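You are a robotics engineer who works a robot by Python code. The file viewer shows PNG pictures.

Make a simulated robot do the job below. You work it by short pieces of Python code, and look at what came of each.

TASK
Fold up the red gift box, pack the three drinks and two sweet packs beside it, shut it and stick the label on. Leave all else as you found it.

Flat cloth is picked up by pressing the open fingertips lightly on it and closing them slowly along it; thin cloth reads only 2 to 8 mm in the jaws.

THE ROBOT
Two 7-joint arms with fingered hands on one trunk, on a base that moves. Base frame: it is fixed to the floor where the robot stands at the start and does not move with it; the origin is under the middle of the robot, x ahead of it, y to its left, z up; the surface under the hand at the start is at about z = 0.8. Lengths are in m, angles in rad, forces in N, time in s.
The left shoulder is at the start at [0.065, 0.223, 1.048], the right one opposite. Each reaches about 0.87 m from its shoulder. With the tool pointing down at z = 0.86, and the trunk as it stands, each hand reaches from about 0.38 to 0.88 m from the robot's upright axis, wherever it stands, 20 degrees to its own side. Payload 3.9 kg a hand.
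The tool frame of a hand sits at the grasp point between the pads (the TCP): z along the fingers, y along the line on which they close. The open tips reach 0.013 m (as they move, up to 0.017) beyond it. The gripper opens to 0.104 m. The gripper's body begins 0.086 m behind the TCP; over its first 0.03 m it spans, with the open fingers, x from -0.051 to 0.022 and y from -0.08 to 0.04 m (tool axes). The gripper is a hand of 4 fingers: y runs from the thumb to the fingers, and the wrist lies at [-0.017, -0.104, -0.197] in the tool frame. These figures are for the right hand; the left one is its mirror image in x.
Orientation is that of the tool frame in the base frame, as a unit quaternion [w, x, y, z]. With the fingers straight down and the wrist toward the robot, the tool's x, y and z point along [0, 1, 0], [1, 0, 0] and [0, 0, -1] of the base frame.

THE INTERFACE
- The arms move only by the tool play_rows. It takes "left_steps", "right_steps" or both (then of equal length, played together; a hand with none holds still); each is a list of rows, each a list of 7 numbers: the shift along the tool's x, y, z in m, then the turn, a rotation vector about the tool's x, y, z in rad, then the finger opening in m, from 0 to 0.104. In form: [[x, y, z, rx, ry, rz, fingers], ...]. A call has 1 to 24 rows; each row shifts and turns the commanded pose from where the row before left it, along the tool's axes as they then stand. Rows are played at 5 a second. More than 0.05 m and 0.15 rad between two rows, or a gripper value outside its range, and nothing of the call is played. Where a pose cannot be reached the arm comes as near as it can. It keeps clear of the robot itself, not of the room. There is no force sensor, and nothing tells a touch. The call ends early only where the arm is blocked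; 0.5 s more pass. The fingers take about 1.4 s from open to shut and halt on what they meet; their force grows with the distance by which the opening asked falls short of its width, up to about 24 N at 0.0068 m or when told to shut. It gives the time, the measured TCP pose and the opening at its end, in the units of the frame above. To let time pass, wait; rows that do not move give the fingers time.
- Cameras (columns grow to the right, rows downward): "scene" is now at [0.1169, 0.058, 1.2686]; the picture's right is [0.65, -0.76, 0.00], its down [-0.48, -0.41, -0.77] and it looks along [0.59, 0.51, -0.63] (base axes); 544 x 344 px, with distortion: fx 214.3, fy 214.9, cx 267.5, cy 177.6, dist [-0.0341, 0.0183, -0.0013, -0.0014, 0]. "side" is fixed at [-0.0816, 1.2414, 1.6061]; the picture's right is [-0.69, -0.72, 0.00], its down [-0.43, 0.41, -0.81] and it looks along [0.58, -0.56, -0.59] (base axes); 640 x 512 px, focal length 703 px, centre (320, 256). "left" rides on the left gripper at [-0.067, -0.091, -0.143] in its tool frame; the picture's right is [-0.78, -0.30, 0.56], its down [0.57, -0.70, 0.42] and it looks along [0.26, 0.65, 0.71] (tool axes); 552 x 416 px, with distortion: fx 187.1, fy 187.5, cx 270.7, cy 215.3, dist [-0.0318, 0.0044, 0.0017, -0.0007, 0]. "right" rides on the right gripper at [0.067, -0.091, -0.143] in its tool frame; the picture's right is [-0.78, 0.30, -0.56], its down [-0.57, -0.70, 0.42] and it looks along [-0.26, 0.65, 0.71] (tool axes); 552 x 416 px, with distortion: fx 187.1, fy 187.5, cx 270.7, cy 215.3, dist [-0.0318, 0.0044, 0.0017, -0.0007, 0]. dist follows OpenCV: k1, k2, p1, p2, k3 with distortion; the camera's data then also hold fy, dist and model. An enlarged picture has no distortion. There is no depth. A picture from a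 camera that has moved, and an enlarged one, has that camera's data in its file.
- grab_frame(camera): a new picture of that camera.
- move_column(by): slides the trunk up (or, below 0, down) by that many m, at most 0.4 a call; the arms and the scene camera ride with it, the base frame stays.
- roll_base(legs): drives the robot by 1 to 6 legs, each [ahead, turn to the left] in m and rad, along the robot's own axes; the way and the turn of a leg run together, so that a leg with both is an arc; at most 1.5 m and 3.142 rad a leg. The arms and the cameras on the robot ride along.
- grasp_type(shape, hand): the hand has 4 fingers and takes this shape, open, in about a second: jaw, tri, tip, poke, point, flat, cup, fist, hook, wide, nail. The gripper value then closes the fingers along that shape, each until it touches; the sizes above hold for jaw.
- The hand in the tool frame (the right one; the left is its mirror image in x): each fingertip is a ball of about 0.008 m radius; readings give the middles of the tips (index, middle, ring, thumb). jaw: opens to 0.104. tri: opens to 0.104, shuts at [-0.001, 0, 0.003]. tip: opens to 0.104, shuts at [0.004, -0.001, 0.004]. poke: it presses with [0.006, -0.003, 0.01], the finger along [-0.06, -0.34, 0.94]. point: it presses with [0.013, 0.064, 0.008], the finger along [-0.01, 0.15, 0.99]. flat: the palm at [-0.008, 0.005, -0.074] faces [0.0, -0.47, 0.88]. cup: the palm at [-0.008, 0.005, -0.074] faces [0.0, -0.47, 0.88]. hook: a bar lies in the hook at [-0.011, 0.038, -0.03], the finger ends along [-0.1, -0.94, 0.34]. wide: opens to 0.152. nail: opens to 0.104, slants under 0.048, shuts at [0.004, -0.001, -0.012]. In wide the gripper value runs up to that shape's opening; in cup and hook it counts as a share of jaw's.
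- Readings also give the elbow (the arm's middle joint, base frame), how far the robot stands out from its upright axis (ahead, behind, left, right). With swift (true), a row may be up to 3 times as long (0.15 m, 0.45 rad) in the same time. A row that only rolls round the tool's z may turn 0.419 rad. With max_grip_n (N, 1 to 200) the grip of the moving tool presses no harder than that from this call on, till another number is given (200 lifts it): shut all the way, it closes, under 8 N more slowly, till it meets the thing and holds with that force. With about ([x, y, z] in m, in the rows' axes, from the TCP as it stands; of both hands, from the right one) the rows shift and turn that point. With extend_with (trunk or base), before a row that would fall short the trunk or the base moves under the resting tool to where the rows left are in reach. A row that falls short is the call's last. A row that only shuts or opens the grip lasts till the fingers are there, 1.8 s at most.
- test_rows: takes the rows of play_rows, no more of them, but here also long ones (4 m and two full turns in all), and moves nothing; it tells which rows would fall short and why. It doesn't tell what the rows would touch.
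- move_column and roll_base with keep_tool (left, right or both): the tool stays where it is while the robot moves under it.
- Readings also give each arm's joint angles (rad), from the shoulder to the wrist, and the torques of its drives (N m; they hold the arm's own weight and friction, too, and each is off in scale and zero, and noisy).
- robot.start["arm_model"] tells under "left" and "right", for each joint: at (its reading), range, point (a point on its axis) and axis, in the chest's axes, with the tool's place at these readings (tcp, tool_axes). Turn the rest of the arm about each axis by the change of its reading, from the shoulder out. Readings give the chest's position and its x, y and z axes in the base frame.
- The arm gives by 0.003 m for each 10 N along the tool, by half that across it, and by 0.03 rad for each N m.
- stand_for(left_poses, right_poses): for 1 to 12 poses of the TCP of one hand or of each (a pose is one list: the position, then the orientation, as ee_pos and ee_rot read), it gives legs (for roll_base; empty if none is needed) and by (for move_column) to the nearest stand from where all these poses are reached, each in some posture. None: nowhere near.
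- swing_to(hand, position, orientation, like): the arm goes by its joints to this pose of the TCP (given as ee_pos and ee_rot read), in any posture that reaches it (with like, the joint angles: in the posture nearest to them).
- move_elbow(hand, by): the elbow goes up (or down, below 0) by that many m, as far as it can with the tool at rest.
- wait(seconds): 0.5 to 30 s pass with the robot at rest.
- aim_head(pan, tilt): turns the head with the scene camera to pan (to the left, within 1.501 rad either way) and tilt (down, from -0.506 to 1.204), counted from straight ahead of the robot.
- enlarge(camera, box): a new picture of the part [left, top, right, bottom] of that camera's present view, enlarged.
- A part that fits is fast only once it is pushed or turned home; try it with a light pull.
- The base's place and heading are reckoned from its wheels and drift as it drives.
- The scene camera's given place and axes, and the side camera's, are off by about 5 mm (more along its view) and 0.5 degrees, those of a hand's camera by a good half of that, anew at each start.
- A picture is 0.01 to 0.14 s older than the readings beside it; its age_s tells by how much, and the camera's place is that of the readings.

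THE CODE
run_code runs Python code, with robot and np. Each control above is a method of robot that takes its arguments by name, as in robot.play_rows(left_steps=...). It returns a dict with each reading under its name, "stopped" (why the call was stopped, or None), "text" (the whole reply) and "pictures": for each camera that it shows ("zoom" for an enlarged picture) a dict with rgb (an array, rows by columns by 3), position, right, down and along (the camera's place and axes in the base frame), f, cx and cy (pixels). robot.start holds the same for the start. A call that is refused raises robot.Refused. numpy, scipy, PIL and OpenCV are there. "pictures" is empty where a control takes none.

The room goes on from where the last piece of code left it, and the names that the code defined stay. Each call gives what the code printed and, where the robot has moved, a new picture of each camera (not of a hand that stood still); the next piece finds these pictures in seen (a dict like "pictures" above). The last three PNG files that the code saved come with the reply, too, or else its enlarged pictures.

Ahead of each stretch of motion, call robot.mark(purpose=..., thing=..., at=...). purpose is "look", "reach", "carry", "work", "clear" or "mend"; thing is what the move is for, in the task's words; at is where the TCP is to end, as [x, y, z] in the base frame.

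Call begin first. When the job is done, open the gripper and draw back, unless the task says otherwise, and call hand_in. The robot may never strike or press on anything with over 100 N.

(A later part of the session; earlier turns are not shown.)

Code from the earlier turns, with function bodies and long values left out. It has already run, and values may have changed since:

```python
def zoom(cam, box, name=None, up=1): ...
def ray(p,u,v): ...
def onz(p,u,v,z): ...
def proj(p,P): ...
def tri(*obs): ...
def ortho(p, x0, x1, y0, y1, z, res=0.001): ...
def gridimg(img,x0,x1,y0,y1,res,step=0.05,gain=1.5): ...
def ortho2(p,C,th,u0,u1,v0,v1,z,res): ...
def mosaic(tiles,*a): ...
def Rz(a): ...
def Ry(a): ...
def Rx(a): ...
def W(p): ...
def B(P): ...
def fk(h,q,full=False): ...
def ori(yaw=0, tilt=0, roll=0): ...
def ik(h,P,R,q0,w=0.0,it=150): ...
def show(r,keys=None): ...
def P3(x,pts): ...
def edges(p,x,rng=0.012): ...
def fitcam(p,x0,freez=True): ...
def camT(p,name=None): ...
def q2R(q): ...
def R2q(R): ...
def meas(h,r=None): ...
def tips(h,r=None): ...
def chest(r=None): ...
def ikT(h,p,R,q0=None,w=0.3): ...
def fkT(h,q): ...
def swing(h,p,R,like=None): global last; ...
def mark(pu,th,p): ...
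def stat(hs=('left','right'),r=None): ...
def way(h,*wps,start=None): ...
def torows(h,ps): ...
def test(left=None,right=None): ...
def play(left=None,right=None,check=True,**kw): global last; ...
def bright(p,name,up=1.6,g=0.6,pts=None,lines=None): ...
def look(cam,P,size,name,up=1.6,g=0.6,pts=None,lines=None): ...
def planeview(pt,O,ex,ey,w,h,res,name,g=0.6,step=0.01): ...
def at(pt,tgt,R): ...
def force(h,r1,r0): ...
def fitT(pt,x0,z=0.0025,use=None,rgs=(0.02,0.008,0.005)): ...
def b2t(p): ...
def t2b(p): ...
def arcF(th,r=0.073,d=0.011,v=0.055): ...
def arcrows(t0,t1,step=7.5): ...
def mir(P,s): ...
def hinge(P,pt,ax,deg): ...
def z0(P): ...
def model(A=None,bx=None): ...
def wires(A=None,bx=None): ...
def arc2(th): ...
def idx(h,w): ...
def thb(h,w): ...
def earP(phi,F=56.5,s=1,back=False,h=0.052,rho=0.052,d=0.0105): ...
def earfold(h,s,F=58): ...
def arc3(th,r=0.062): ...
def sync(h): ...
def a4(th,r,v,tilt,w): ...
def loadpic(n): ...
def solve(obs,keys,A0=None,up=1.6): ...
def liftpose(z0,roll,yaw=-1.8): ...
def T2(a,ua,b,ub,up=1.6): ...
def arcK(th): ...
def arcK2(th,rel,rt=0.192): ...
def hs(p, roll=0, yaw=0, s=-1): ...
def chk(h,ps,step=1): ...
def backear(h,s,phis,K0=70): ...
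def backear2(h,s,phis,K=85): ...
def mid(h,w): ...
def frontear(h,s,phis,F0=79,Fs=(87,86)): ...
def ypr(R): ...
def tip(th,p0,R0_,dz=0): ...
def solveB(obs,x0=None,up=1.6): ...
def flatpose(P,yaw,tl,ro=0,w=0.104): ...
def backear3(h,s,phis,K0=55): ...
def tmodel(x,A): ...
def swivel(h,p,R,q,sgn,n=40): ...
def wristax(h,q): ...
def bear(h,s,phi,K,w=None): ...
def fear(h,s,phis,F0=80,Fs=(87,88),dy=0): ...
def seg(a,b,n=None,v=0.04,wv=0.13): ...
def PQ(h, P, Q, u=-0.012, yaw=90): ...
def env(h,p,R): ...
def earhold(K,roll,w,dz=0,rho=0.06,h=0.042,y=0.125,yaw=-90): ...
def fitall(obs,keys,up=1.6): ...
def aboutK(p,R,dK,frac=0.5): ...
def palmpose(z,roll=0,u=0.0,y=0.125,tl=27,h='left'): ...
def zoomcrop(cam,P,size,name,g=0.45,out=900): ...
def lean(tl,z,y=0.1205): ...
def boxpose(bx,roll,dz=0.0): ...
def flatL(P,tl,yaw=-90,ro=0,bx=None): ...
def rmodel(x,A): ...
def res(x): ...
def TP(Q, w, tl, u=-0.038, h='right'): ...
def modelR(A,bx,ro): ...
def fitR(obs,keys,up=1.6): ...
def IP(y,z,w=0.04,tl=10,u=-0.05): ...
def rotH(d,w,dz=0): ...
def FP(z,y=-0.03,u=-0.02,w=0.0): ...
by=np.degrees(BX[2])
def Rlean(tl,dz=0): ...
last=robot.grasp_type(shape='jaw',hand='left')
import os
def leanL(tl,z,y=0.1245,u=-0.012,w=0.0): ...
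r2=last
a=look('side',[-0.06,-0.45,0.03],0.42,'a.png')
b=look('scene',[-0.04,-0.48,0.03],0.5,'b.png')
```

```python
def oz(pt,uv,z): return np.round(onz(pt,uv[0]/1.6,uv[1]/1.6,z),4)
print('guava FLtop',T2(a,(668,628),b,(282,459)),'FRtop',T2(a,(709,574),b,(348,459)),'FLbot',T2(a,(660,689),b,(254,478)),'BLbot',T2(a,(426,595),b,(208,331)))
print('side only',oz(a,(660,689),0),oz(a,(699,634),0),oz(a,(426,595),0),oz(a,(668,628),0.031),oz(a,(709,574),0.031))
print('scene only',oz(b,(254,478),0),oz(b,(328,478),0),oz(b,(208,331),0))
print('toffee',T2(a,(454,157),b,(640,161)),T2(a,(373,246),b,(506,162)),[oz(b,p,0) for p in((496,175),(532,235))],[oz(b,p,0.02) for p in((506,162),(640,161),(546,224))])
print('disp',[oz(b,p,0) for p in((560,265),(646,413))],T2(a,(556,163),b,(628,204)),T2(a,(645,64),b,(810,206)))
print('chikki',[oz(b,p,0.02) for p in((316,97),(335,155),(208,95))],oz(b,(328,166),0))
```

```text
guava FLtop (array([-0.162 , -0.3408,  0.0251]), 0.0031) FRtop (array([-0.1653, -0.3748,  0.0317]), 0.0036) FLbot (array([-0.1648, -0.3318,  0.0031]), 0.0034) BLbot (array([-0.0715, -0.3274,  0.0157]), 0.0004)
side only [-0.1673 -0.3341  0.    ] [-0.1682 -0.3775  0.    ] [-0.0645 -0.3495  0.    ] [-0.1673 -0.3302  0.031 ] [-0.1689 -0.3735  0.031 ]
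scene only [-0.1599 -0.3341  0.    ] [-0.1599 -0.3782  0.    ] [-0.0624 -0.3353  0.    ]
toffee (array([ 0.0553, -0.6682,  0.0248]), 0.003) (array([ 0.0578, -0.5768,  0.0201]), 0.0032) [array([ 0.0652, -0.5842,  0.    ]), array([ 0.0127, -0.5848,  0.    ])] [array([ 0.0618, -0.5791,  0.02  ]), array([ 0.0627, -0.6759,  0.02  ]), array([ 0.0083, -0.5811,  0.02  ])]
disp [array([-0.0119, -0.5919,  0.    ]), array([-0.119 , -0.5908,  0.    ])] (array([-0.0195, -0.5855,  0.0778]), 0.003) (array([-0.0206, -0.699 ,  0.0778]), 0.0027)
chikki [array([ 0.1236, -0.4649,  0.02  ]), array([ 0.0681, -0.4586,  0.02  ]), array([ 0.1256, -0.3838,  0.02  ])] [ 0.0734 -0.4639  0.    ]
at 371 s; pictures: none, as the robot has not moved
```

```python
G=np.array([-0.1165,-0.3555])
def DG(c,z,yaw=0,tl=0,w=0.06): 
    R=ori(90+yaw,tl,0);return (np.array([c[0],c[1],z]),R,w)
pr=way('right',(b2t([-0.021,-0.002,0.05]),ori(by+90,13,0),0.012),(b2t([-0.025,-0.02,0.098]),ori(by+90,9,0),0.026),(b2t([-0.03,-0.07,0.113]),ori(by+90,7,0),0.04),DG([-0.114,-0.27],0.113,0,6,0.058),DG(G+[0,0.02],0.10,0,6),DG(G,0.075,0,6))
pl=way('left',leanL(9,0.075,0.124,w=0.042),leanL(8,0.108,0.126,w=0.042),leanL(8,0.118,0.17,w=0.042),leanL(8,0.112,0.215,w=0.042),leanL(8,0.095,0.255,w=0.042))
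chk('right',pr,2)
mark('reach','guava drink',[*G,0.022])
play(left=pl,right=pr);stat()
c=look('right',[*G,0.02],0.25,'c.png')
a=look('side',[-0.08,-0.42,0.03],0.35,'a.png')
b=look('side',b2t([0,0,0.06]),0.5,'b.png',lines=wires())
```

```text
[-0.095 -0.105  0.03 ] 0.006 [ 0.24  0.84 -0.6   1.98  1.52 -0.99 -0.94] 0.0 elb [-0.38 -0.45  0.24] wr [-0.087 -0.258  0.193] ring [-0.061 -0.096  0.033] th [-0.096 -0.116  0.024]
[-0.097 -0.112  0.074] 0.019 [ 0.28  0.92 -0.58  2.1   1.48 -1.04 -0.78] 0.0 elb [-0.37 -0.46  0.26] wr [-0.088 -0.253  0.247] ring [-0.063 -0.097  0.077] th [-0.098 -0.13   0.068]
[-0.103 -0.146  0.106] 0.033 [ 0.27  1.04 -0.49  2.18  1.56 -1.09 -0.75] 0.0 elb [-0.38 -0.48  0.28] wr [-0.094 -0.277  0.286] ring [-0.069 -0.123  0.109] th [-0.105 -0.17   0.099]
[-0.11  -0.204  0.113] 0.046 [ 0.18  1.16 -0.36  2.17  1.72 -1.14 -0.89] 0.0 elb [-0.4  -0.5   0.31] wr [-0.098 -0.331  0.296] ring [-0.075 -0.174  0.117] th [-0.111 -0.235  0.107]
[-0.114 -0.27   0.113] 0.058 [ 0.08  1.23 -0.21  2.08  1.86 -1.23 -1.1 ] 0.0 elb [-0.43 -0.52  0.33] wr [-0.097 -0.394  0.298] ring [-0.081 -0.233  0.117] th [-0.114 -0.308  0.107]
[-0.116 -0.335  0.1  ] 0.06 [-0.01  1.24 -0.11  1.95  1.93 -1.32 -1.27] 0.0 elb [-0.44 -0.52  0.33] wr [-0.1   -0.46   0.285] ring [-0.083 -0.298  0.104] th [-0.117 -0.374  0.093]
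[-0.116 -0.356  0.075] 0.06 [-0.02  1.21 -0.13  1.87  1.91 -1.34 -1.36] 0.0 elb [-0.44 -0.52  0.32] wr [-0.1  -0.48  0.26] ring [-0.083 -0.318  0.079] th [-0.117 -0.394  0.068]
left p [-0.0692  0.1512  0.098 ] dp mm [ 0.3 -2.1  0. ] dR [-0.003  0.003 -0.002] w 0.0426 jaw q [ 0.27  0.88 -0.32  1.96  1.63 -1.39 -1.03] tq [12.19, 6.14, 7.0, 5.01, 0.12, 0.4, 0.05]
   tips [[-0.0801, 0.1239, 0.098], [-0.0608, 0.1224, 0.0991], [-0.0389, 0.1204, 0.1021], [-0.0678, 0.1803, 0.0908]]
right p [-0.1164 -0.3548  0.0733] dp mm [ 0.1  0.7 -1.7] dR [0.001 0.002 0.002] w 0.0594 jaw q [-0.03  1.21 -0.12  1.87  1.91 -1.34 -1.35] tq [8.8, 10.46, 8.34, 3.42, 0.19, 0.05, 0.06]
   tips [[-0.1266, -0.3157, 0.073], [-0.1054, -0.3158, 0.0734], [-0.0838, -0.3168, 0.077], [-0.1169, -0.3933, 0.0666]]
at 374 s; pictures: scene, right, left, side, c.png, a.png, b.png
```

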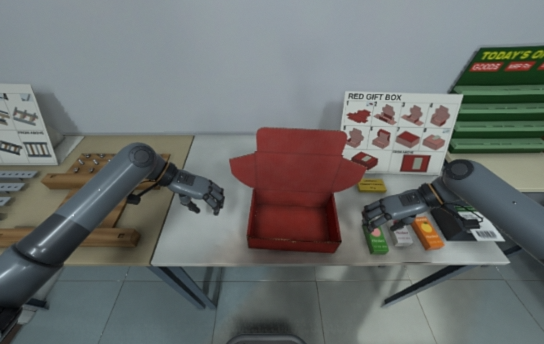

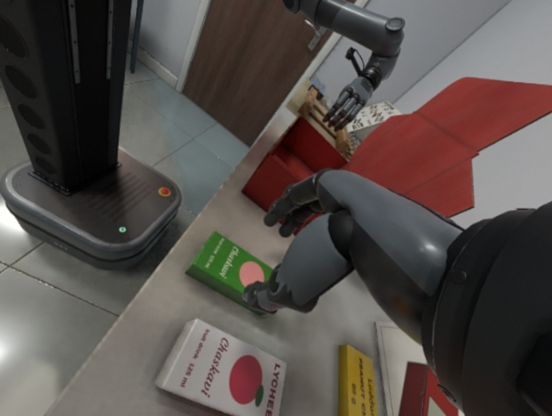

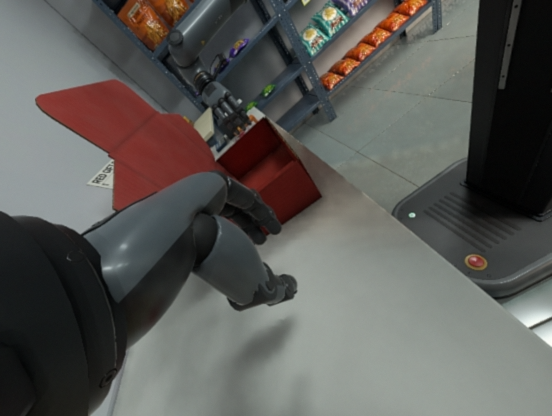

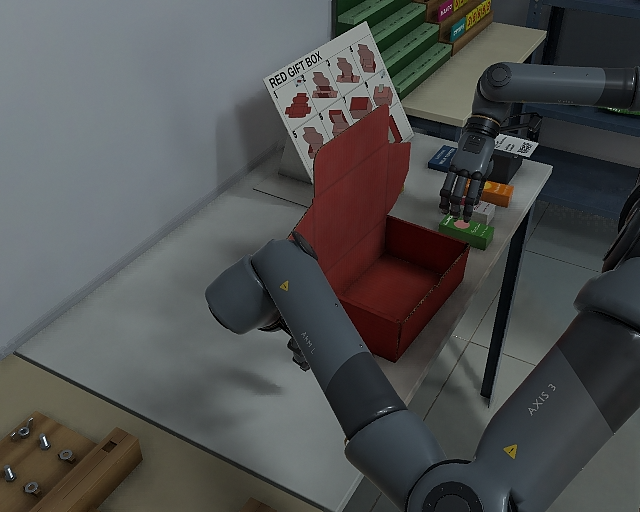

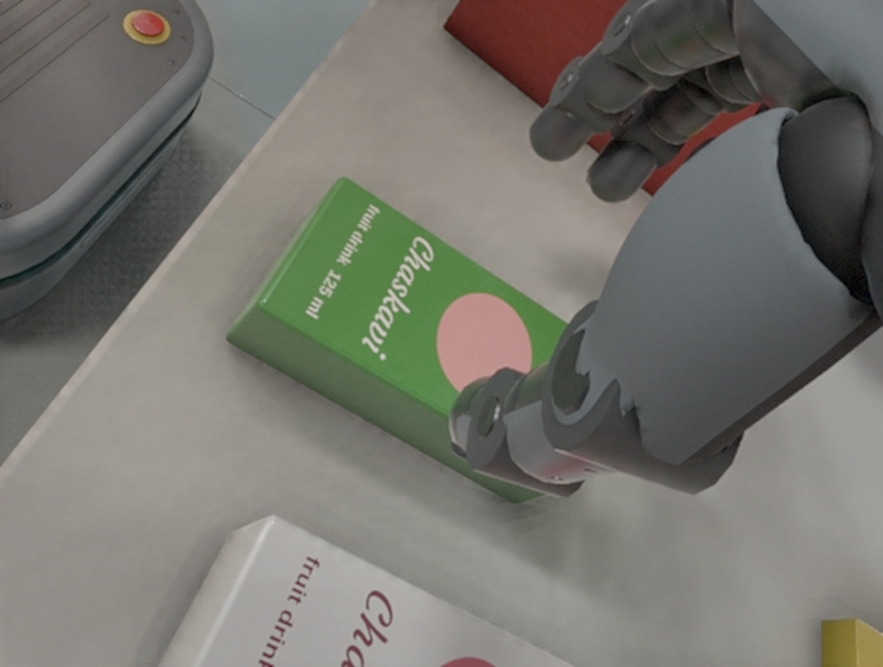

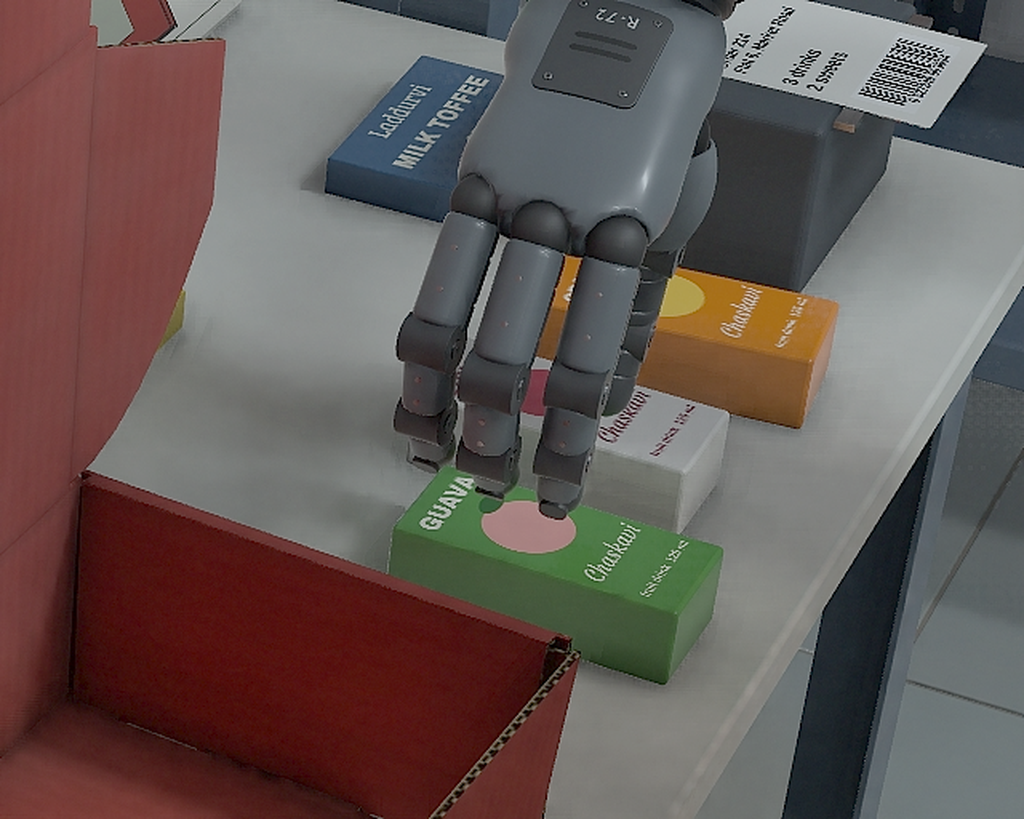

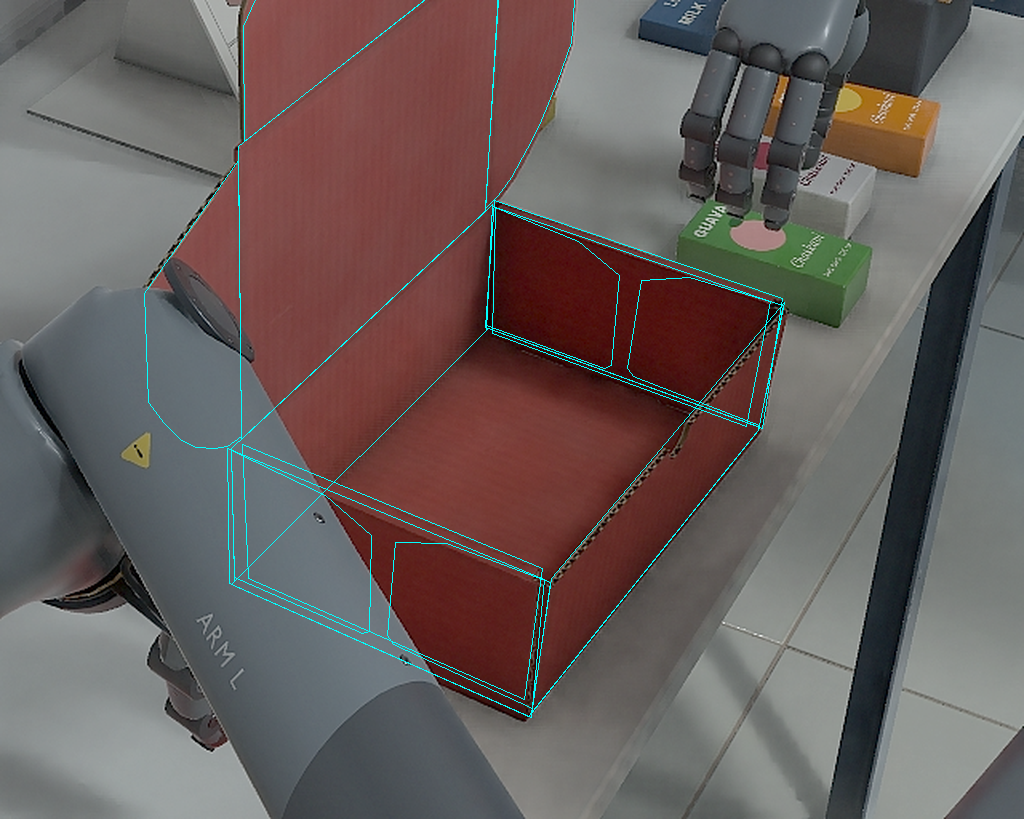

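```python
print('FLtop',T2(a,(678,618),c,(344,178)),'FRtop',T2(a,(722,549),c,(262,302)),'FRbot',T2(a,(712,616),c,(227,339)))
print('hand',oz(c,(227,339),0),oz(c,(520,503),0),oz(c,(344,178),0.031),oz(c,(262,302),0.031),'lychee',oz(c,(273,517),0.031),oz(c,(570,665),0.031),'box',t2b(oz(c,(445,27),0)))
print('side',oz(a,(667,683),0),oz(a,(712,616),0),oz(a,(395,531),0.031),oz(a,(678,618),0.031),'lychee',oz(a,(682,474),0.031),oz(a,(728,411),0.031),'orange',oz(a,(802,427),0),oz(a,(814,365),0.031),oz(a,(838,303),0.031),oz(a,(565,255),0.031),oz(a,(536,356),0))
full=camT(seen['right']);planeview(full,[-0.1,-0.44,0.031],[0,-1,0],[1,0,0],0.26,0.2,0.0003,'a.png',step=0.02)
```

```text
FLtop (array([-0.167 , -0.3341,  0.026 ]), 0.0006) FRtop (array([-0.1672, -0.3786,  0.0267]), 0.0001) FRbot (array([-0.1675, -0.3798, -0.0009]), 0.0001)
hand [-0.1674 -0.3802  0.    ] [-0.0661 -0.3813  0.    ] [-0.1668 -0.3374  0.031 ] [-0.1675 -0.3805  0.031 ] lychee [-0.1413 -0.4198  0.031 ] [-0.0586 -0.4207  0.031 ] box [-0.0813 -0.1254  0.    ]
side [-0.1676 -0.3342  0.    ] [-0.1679 -0.3786  0.    ] [-0.0716 -0.3286  0.031 ] [-0.1694 -0.3267  0.031 ] lychee [-0.1424 -0.4093  0.031 ] [-0.1429 -0.4557  0.031 ] orange [-0.1572 -0.5087  0.    ] [-0.1593 -0.5001  0.031 ] [-0.1536 -0.546   0.031 ] [-0.0565 -0.5299  0.031 ] [-0.0576 -0.5076  0.    ]
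at 374 s; pictures: a.png
```

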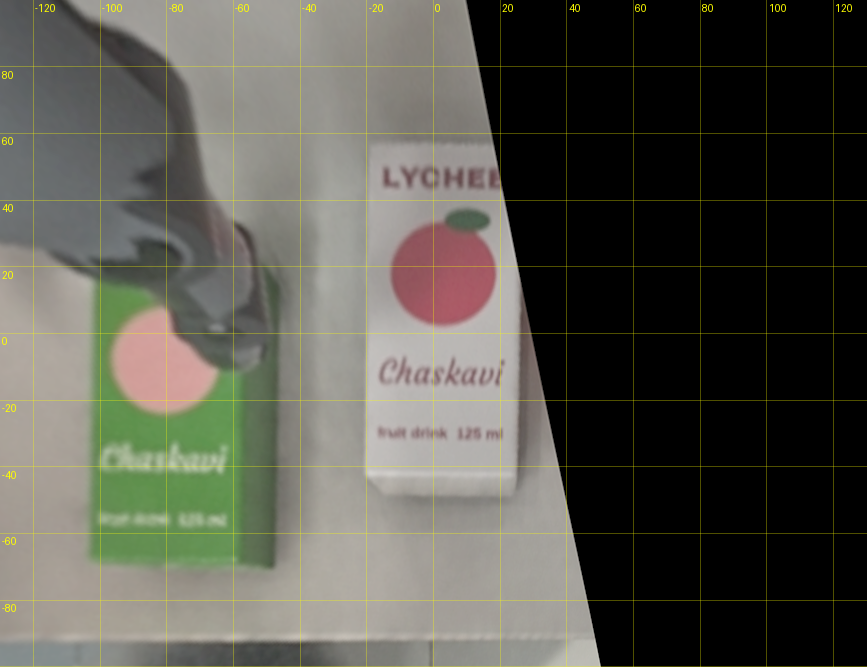

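```python
G=np.array([-0.117,-0.3575])
ps=[DG(G,0.05,-0.5,6,0.058),DG(G,0.032,-0.5,6,0.057),DG(G,0.022,-0.5,6,0.056),DG(G,0.022,-0.5,6,0.056),DG(G,0.022,-0.5,6,0.0)]
play(right=ps,max_grip_n=10);stat(['right'])
a=look('side',[*G,0.03],0.25,'a.png')
```

```text
right p [-0.116  -0.3585  0.0214] dp mm [ 1.  -1.  -0.6] dR [ 0.001  0.003 -0.001] w 0.0421 jaw q [ 0.    1.14 -0.23  1.77  1.85 -1.3  -1.44] tq [8.34, 10.36, 7.03, 3.66, 0.36, 0.04, 0.02]
   tips [[-0.1246, -0.3302, 0.0206], [-0.1051, -0.3298, 0.0201], [-0.0836, -0.331, 0.0237], [-0.1164, -0.3891, 0.0151]]
at 376 s; pictures: scene, right, side, a.png
```

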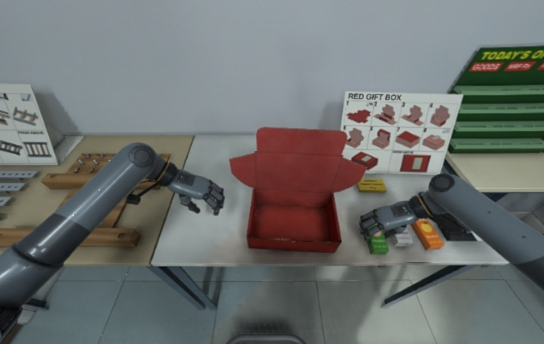

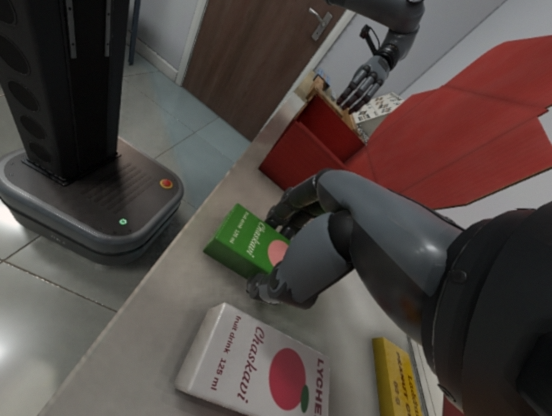

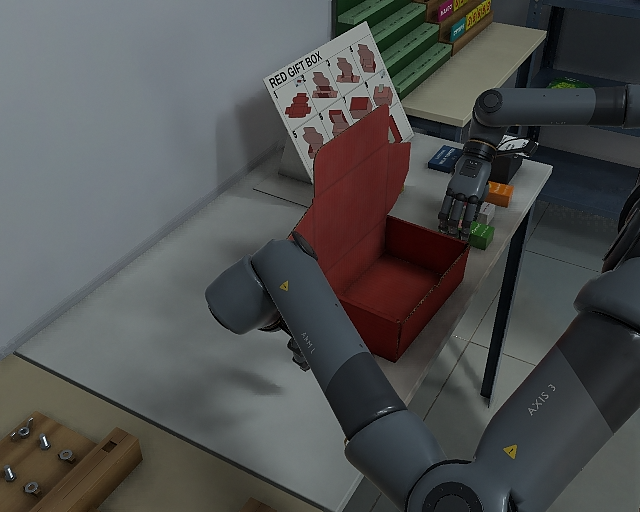

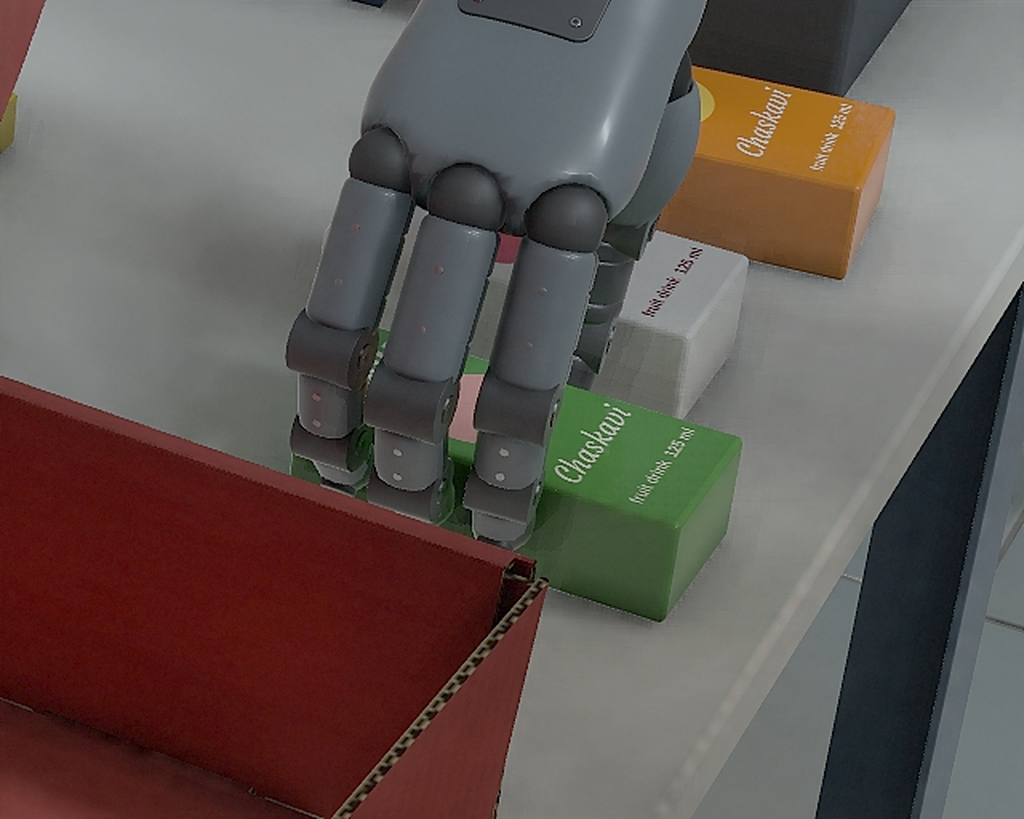

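```python
BX=[-0.0735,-0.0995,-0.061];by=np.degrees(BX[2])
def DB(u,y,z,tl,w=0.0,yaw=0): return (b2t([u,y,z]),ori(by+90+yaw,tl,0),w)
mark('carry','guava drink',DB(-0.006,0.063,0.025,6)[0])
ps=way('right',DG(G,0.04,-0.5,6,0),DG(G+[0.002,0.008],0.08,-0.5,6,0),DG(G+[0.008,0.035],0.117,-1,6,0),DB(-0.014,-0.17,0.13,6,yaw=1),DB(-0.008,-0.07,0.13,6),DB(-0.006,0.01,0.124,6),DB(-0.006,0.046,0.1,6),DB(-0.006,0.06,0.06,7))
play(right=ps);stat(['right'])
b=look('scene',b2t([0,0.03,0.04]),0.35,'b.png',lines=wires())
c=look('right',b2t([-0.01,0.06,0.04]),0.25,'c.png')
```

```text
right p [-0.0758 -0.0383  0.059 ] dp mm [ 0.   0.9 -1. ] dR [ 0.001 -0.     0.001] w 0.041 jaw q [ 0.47  0.74 -0.78  1.99  1.26 -1.04 -0.6 ] tq [12.67, 2.93, 7.71, 6.34, -0.21, 0.76, 0.05]
   tips [[-0.083, -0.0097, 0.0586], [-0.0635, -0.0102, 0.0582], [-0.0421, -0.0125, 0.0619], [-0.0778, -0.0683, 0.0521]]
at 380 s; pictures: scene, right, side, b.png, c.png
```

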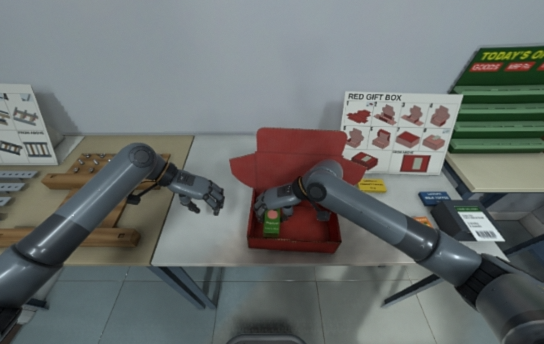

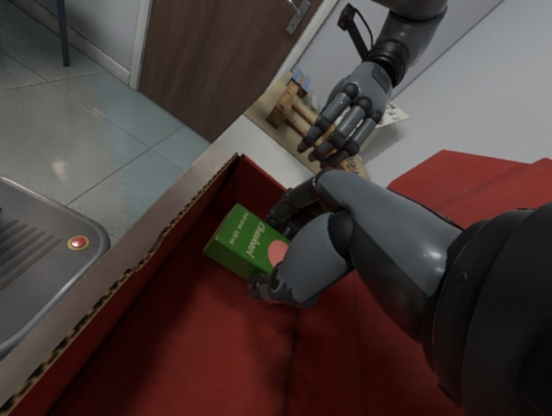

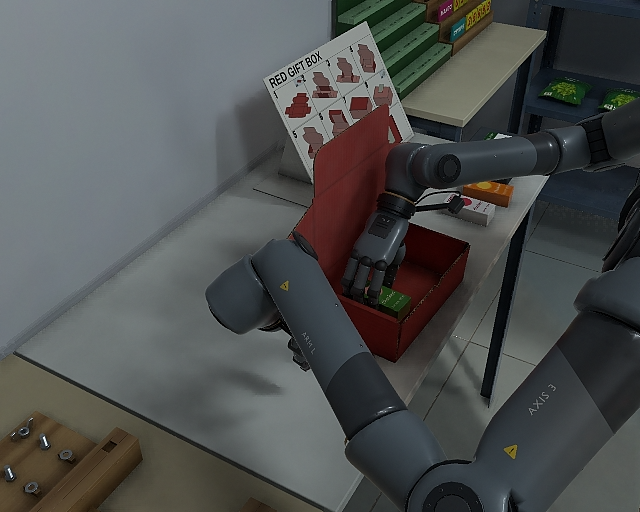

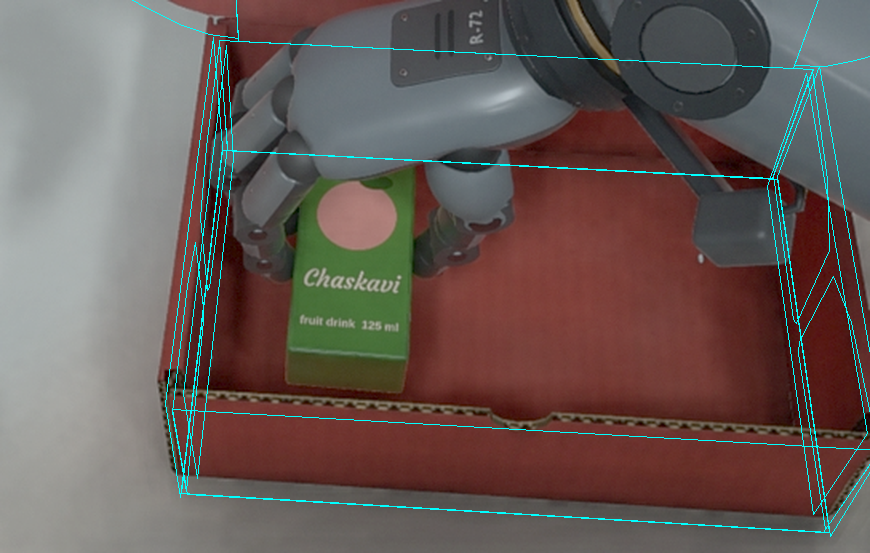

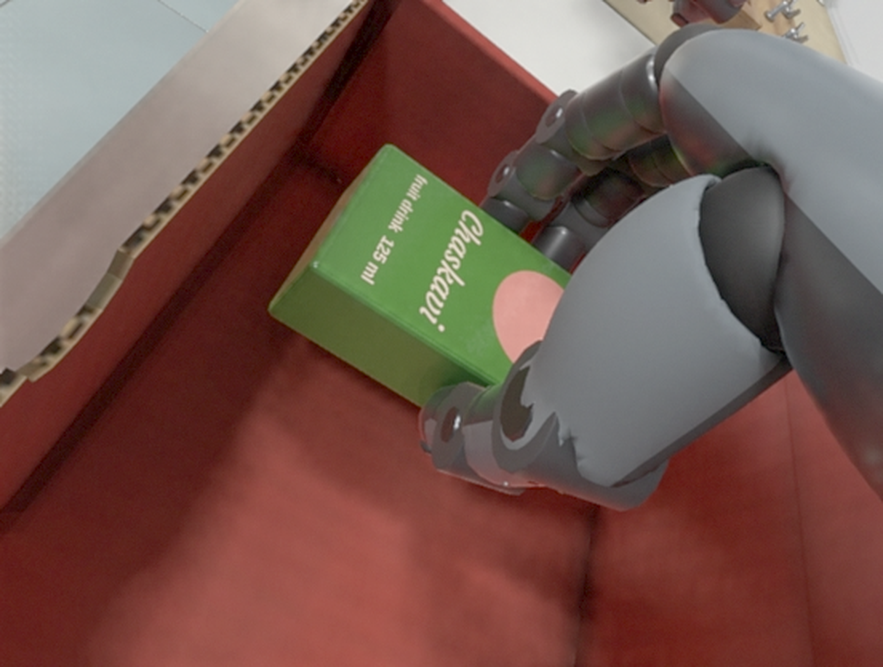

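```python
play(right=[DB(-0.006,0.058,0.04,8),DB(-0.006,0.057,0.028,8.5),DB(-0.006,0.057,0.0252,8.5),DB(-0.006,0.057,0.0252,8.5,0.047),DB(-0.006,0.055,0.0255,8.5,0.054)])
stat(['right'])
LY=np.array([-0.092,-0.4412])
mark('reach','lychee drink',[*LY,0.022])
ps=way('right',DB(-0.006,0.054,0.05,8,0.055),DB(-0.008,0.035,0.09,6,0.056),DB(-0.012,-0.01,0.112,4,0.057),DB(-0.02,-0.15,0.115,2,0.058,2),DG(LY+[-0.003,0.09],0.11,-0.7,2,0.058),DG(LY+[0,0.025],0.095,-0.7,2,0.058),DG(LY,0.07,-0.7,2,0.058))
play(right=ps);stat(['right'])
full=camT(seen['right']);planeview(full,[-0.1,-0.48,0.028],[0,-1,0],[1,0,0],0.2,0.2,0.00025,'c.png',step=0.01)
b=look('scene',b2t([0,0.0,0.04]),0.35,'b.png')
a=look('side',b2t([0,0,0.04]),0.4,'a.png',lines=wires())
```

```text
right p [-0.0745 -0.0434  0.0262] dp mm [1.6 0.8 0.7] dR [0.003 0.    0.001] w 0.0523 jaw q [ 0.43  0.72 -0.8   1.92  1.29 -0.98 -0.7 ] tq [11.59, 2.62, 6.71, 5.57, -0.14, 0.57, -0.08]
   tips [[-0.0819, -0.008, 0.0274], [-0.0617, -0.008, 0.0274], [-0.0396, -0.0103, 0.03], [-0.0753, -0.0785, 0.0177]]
right p [-0.0919 -0.4383  0.0692] dp mm [ 0.1  2.9 -0.8] dR [ 0.003 -0.003 -0.004] w 0.0577 jaw q [ 0.1   1.25 -0.19  1.61  1.94 -1.43 -1.51] tq [9.31, 13.3, 7.93, 2.63, 0.01, 0.07, 0.03]
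   tips [[-0.1014, -0.401, 0.0664], [-0.0801, -0.4025, 0.0668], [-0.0591, -0.4035, 0.0697], [-0.0927, -0.4766, 0.0653]]
at 385 s; pictures: scene, right, side, c.png, b.png, a.png
```

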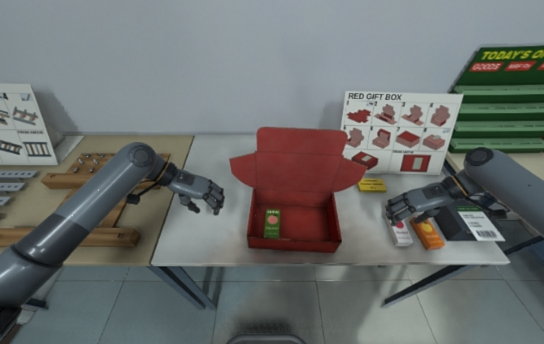

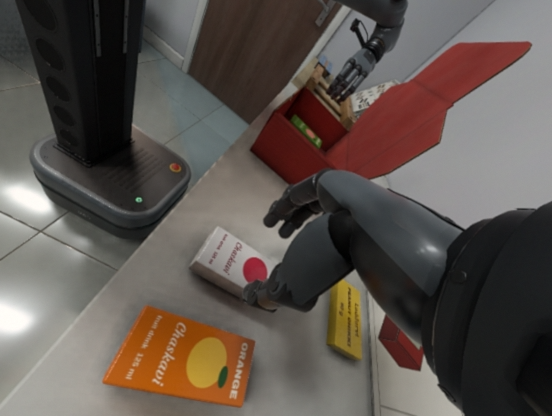

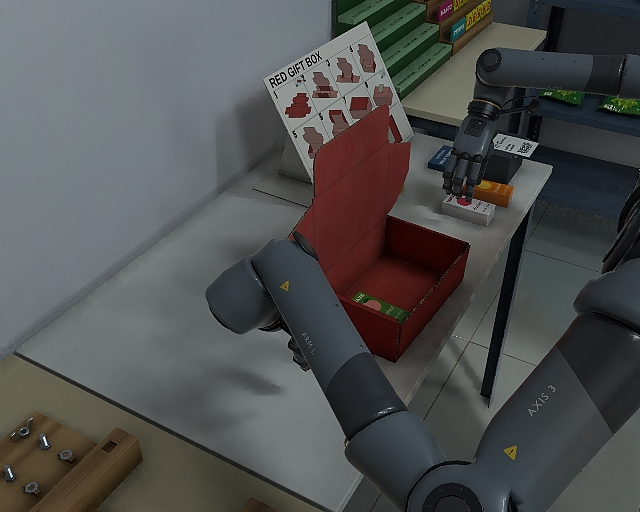

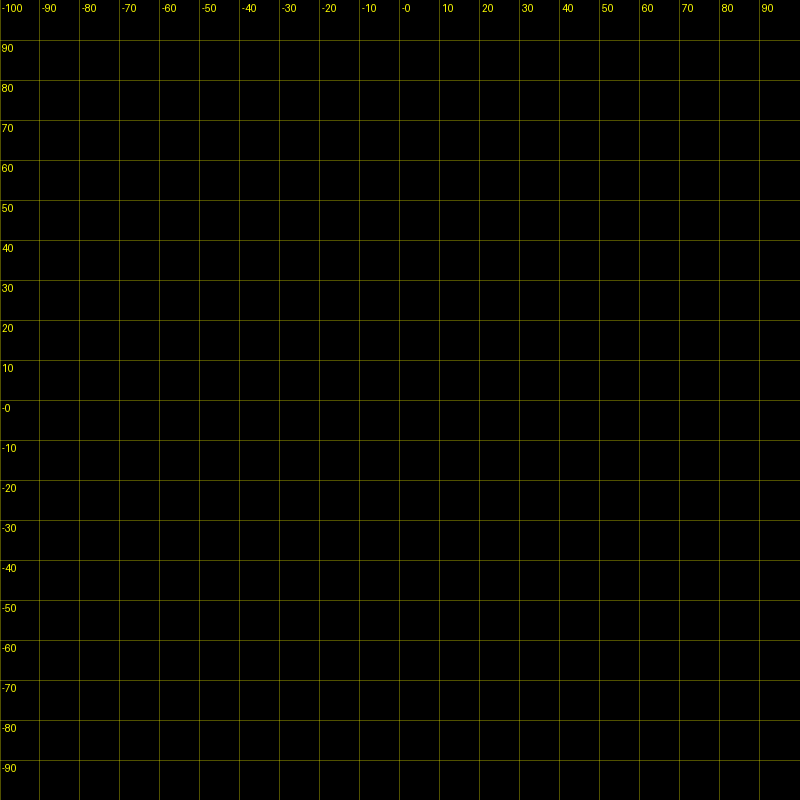

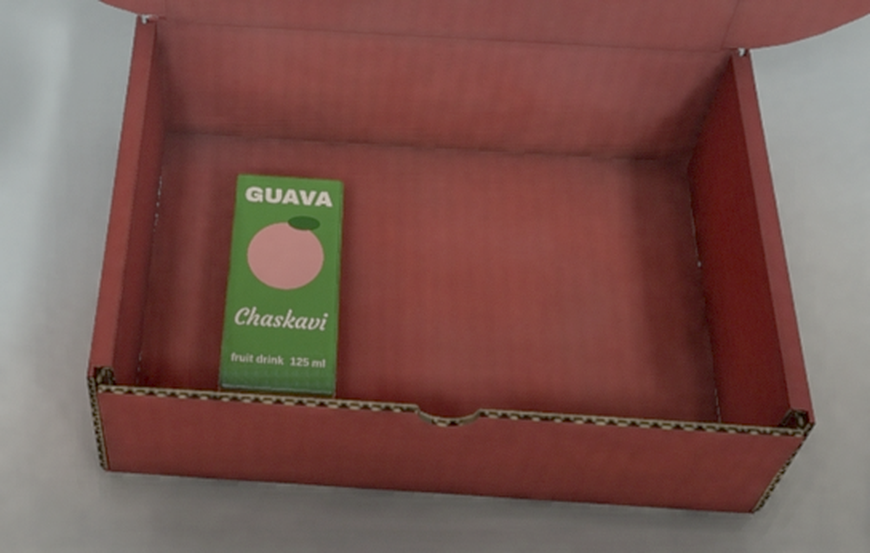

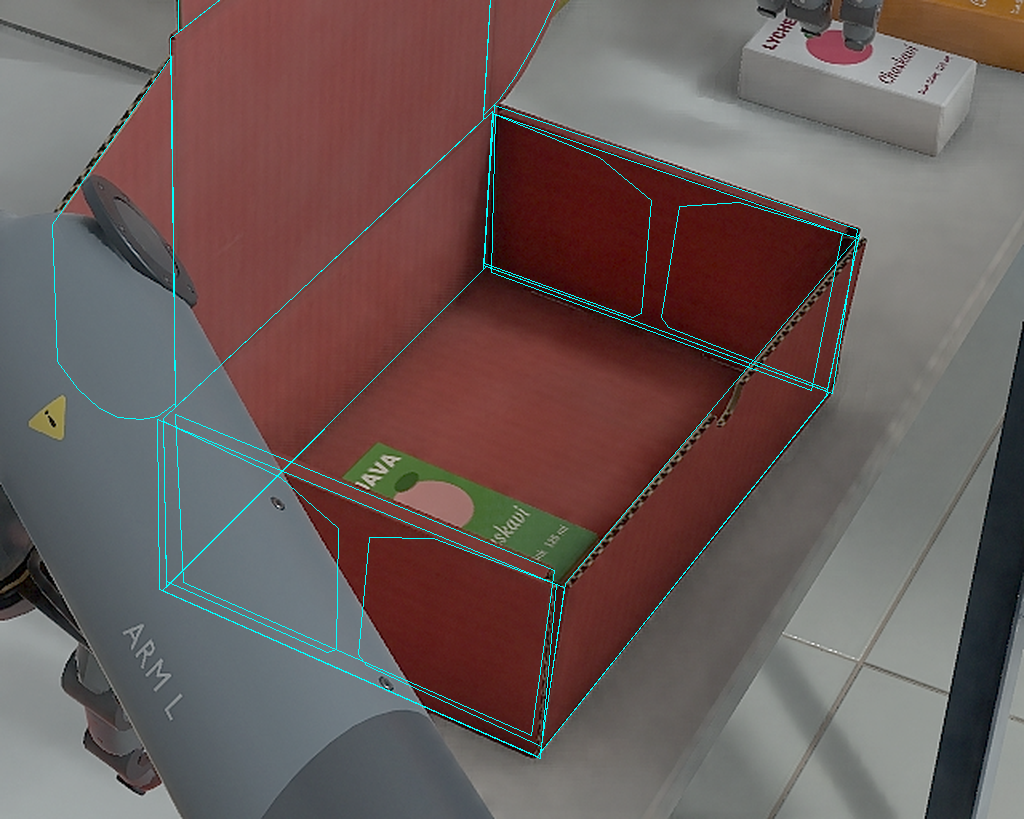

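```python
full=camT(seen['right']);planeview(full,[-0.1,-0.48,0.028],[0,-1,0],[1,0,0],0.2,0.2,0.00025,'c.png',step=0.01)
print([np.round(t2b(oz(b,p,0.0305)),4) for p in((237,176),(344,180),(221,385),(335,391))])
print([j['range'] for j in robot.start['arm_model']['right']['joints']] if 'joints' in robot.start['arm_model']['right'] else robot.start['arm_model']['right'])
O=np.array([-0.106,-0.531])
for yaw,tl in((0,-6),(0,0),(0,-10)):
    chk('right',[DG(O,0.07,yaw,tl),DG(O,0.022,yaw,tl)]);test(right=[DG(O,0.07,yaw,tl),DG(O,0.022,yaw,tl)])
```

```text
[array([0.0503, 0.0853, 0.0305]), array([0.051 , 0.0385, 0.0305]), array([-0.0481,  0.0853,  0.0305]), array([-0.0479,  0.0399,  0.0305])]
{'at': [1.70868, 0.59044, -1.20183, 1.62351, -1.98723, 1.55212, -1.76453], 'range': [[-1.15192, 2.96706], [-0.40143, 2.56563], [-2.56563, 2.56563], [0.03491, 2.51327], [-2.86234, 2.86234], [-2.00713, 2.00713], [-3.00197, 3.00197]], 'point': [[0.0699, -0.1537, 0.0001], [0.0902, -0.2163, 0.0224], [0.1725, -0.2367, 0.0406], [0.371, -0.2553, 0.0866], [0.4176, -0.1537, 0.1041], [0.4075, 0.0855, 0.0912], [0.4406, 0.0855, 0.0473]], 'axis': [[0.0, -0.9554, 0.2954], [0.1376, -0.2925, -0.9463], [0.949, -0.2347, 0.2106], [-0.2307, -0.0614, 0.9711], [0.1647, 0.9811, 0.1012], [-0.7837, 0.1925, -0.5906], [0.6019, 0.0003, -0.7986]], 'slides': [False, False, False, False, False, False, False], 'tcp': [0.512, 0.1024, -0.1054], 'tool_axes': [[-0.0002, 1.0, 0.0002], [1.0, 0.0002, 0.0001], [0.0001, 0.0002, -1.0]]}
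[-0.106 -0.531  0.07 ] 0.06 [ 0.12  1.33 -0.21  1.45  1.88 -1.49 -1.66] 0.0 elb [-0.42 -0.52  0.35] wr [-0.089 -0.614  0.276] ring [-0.073 -0.493  0.066] th [-0.106 -0.57   0.072]
[-0.106 -0.531  0.022] 0.06 [ 0.16  1.24 -0.29  1.36  1.83 -1.44 -1.72] 0.0 elb [-0.41 -0.51  0.33] wr [-0.089 -0.614  0.228] ring [-0.073 -0.493  0.018] th [-0.106 -0.57   0.024]
right every row is in reach
right fingertips at the last pose, as now bent (base frame): [[0.593, 0.111, 0.813], [0.613, 0.116, 0.813], [0.634, 0.123, 0.816], [0.624, 0.042, 0.822]]
[-0.106 -0.531  0.07 ] 0.06 [ 0.16  1.28 -0.2   1.34  1.95 -1.56 -1.73] 0.0 elb [-0.41 -0.52  0.35] wr [-0.089 -0.635  0.267] ring [-0.073 -0.493  0.07 ] th [-0.106 -0.57   0.068]
[-0.106 -0.531  0.022] 0.06 [ 0.2   1.2  -0.28  1.24  1.89 -1.52 -1.8 ] 0.0 elb [-0.4  -0.51  0.32] wr [-0.089 -0.635  0.219] ring [-0.073 -0.493  0.022] th [-0.106 -0.57   0.02 ]
right every row is in reach
right fingertips at the last pose, as now bent (base frame): [[0.593, 0.111, 0.817], [0.613, 0.117, 0.817], [0.634, 0.123, 0.82], [0.624, 0.043, 0.818]]
[-0.106 -0.531  0.07 ] 0.06 [ 0.1   1.35 -0.23  1.52  1.84 -1.44 -1.61] 0.0 elb [-0.42 -0.52  0.36] wr [-0.089 -0.6    0.282] ring [-0.073 -0.494  0.063] th [-0.106 -0.57   0.074]
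[-0.106 -0.531  0.022] 0.06 [ 0.14  1.27 -0.31  1.43  1.78 -1.39 -1.66] 0.0 elb [-0.42 -0.52  0.34] wr [-0.089 -0.6    0.234] ring [-0.073 -0.494  0.015] th [-0.106 -0.57   0.026]
right every row is in reach
right fingertips at the last pose, as now bent (base frame): [[0.593, 0.11, 0.81], [0.614, 0.115, 0.81], [0.635, 0.122, 0.813], [0.624, 0.043, 0.824]]
at 385 s; pictures: scene, side, c.png
```

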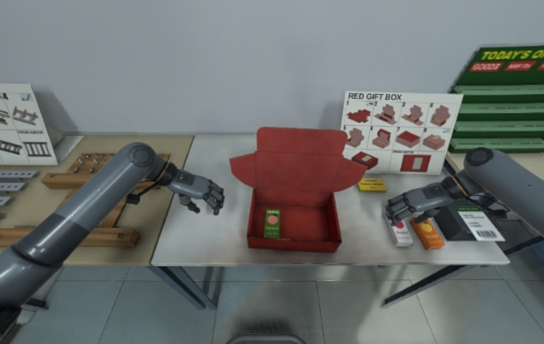

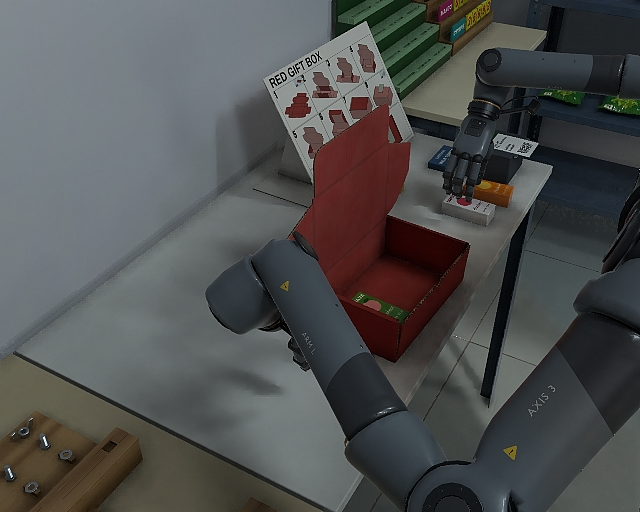

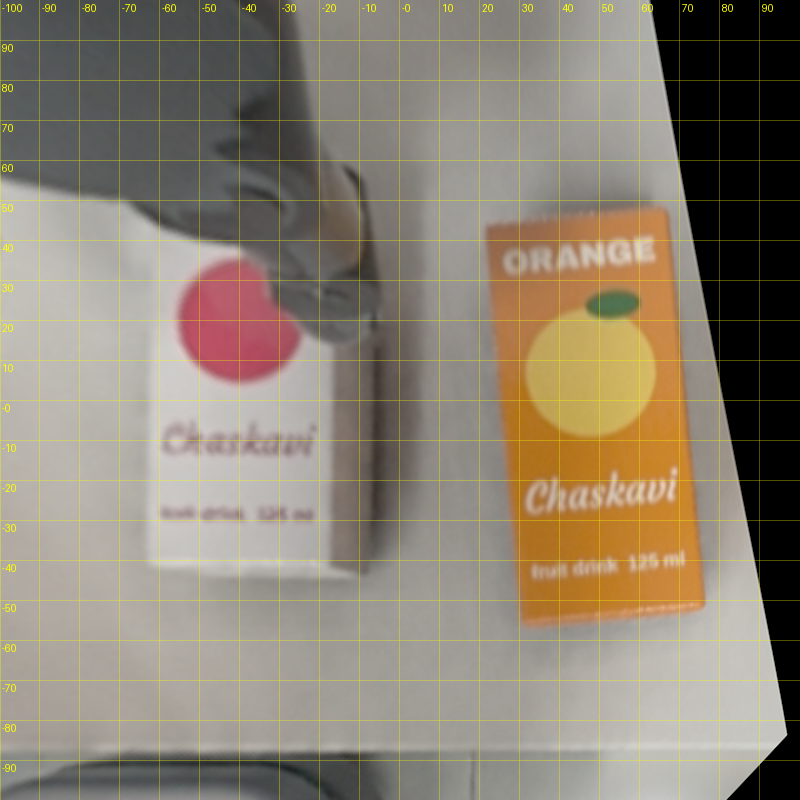

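```python
LY=np.array([-0.092,-0.4405])
ps=[DG(LY,0.046,-0.7,2,0.058),DG(LY,0.03,-0.7,2,0.057),DG(LY,0.0225,-0.7,2,0.056),DG(LY,0.0225,-0.7,2,0.056),DG(LY,0.0225,-0.7,2,0.0)]
play(right=ps,max_grip_n=10);stat(['right'])
assert 0.038<last['right_width']<0.048
```

```text
right p [-0.0915 -0.438   0.0203] dp mm [ 0.5  2.5 -2.2] dR [ 0.003 -0.003 -0.004] w 0.0408 jaw q [ 0.13  1.16 -0.26  1.52  1.86 -1.4  -1.58] tq [10.27, 12.68, 7.75, 3.55, 0.24, -0.15, 0.06]
   tips [[-0.0997, -0.4108, 0.0169], [-0.0807, -0.4108, 0.0171], [-0.0586, -0.4112, 0.021], [-0.0926, -0.4691, 0.0166]]
at 388 s; pictures: scene, right, side
```

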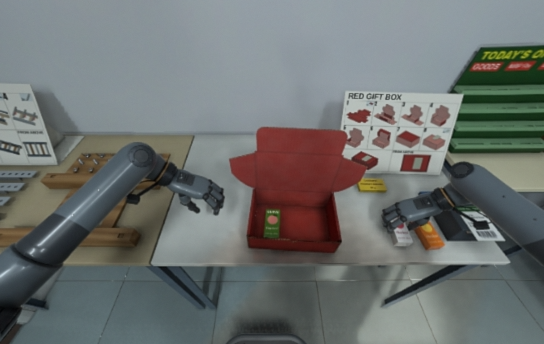

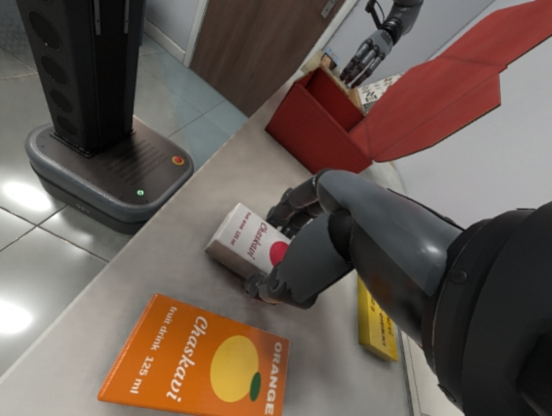

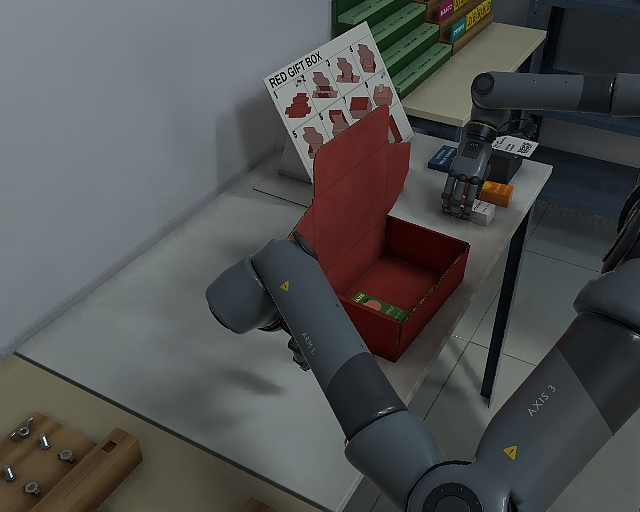

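```python
assert 0.038<last['right_width']<0.048
mark('carry','lychee drink',DB(-0.006,0.014,0.0255,2)[0])
ps=way('right',DG(LY,0.04,-0.7,2,0),DG(LY+[0,0.012],0.08,-0.7,2,0),DG(LY+[-0.002,0.05],0.115,-1,2,0),DG(LY+[-0.006,0.13],0.13,-1.5,2,0),DB(-0.014,-0.14,0.13,2,yaw=1),DB(-0.008,-0.065,0.124,2),DB(-0.006,-0.03,0.1,2),DB(-0.006,-0.018,0.06,2))
play(right=ps);stat(['right'])
b=look('scene',b2t([0,0.0,0.04]),0.35,'b.png')
```

```text
right p [-0.0792 -0.1169  0.0601] dp mm [1.4 0.2 0.1] dR [ 0.     0.004 -0.006] w 0.04 jaw q [ 0.41  0.91 -0.7   2.05  1.36 -1.1  -0.67] tq [11.45, 5.56, 8.21, 4.95, -0.31, 0.66, 0.03]
   tips [[-0.086, -0.0892, 0.0567], [-0.067, -0.0902, 0.0567], [-0.0449, -0.0917, 0.0605], [-0.0822, -0.1477, 0.056]]
at 391 s; pictures: scene, right, side, b.png
```

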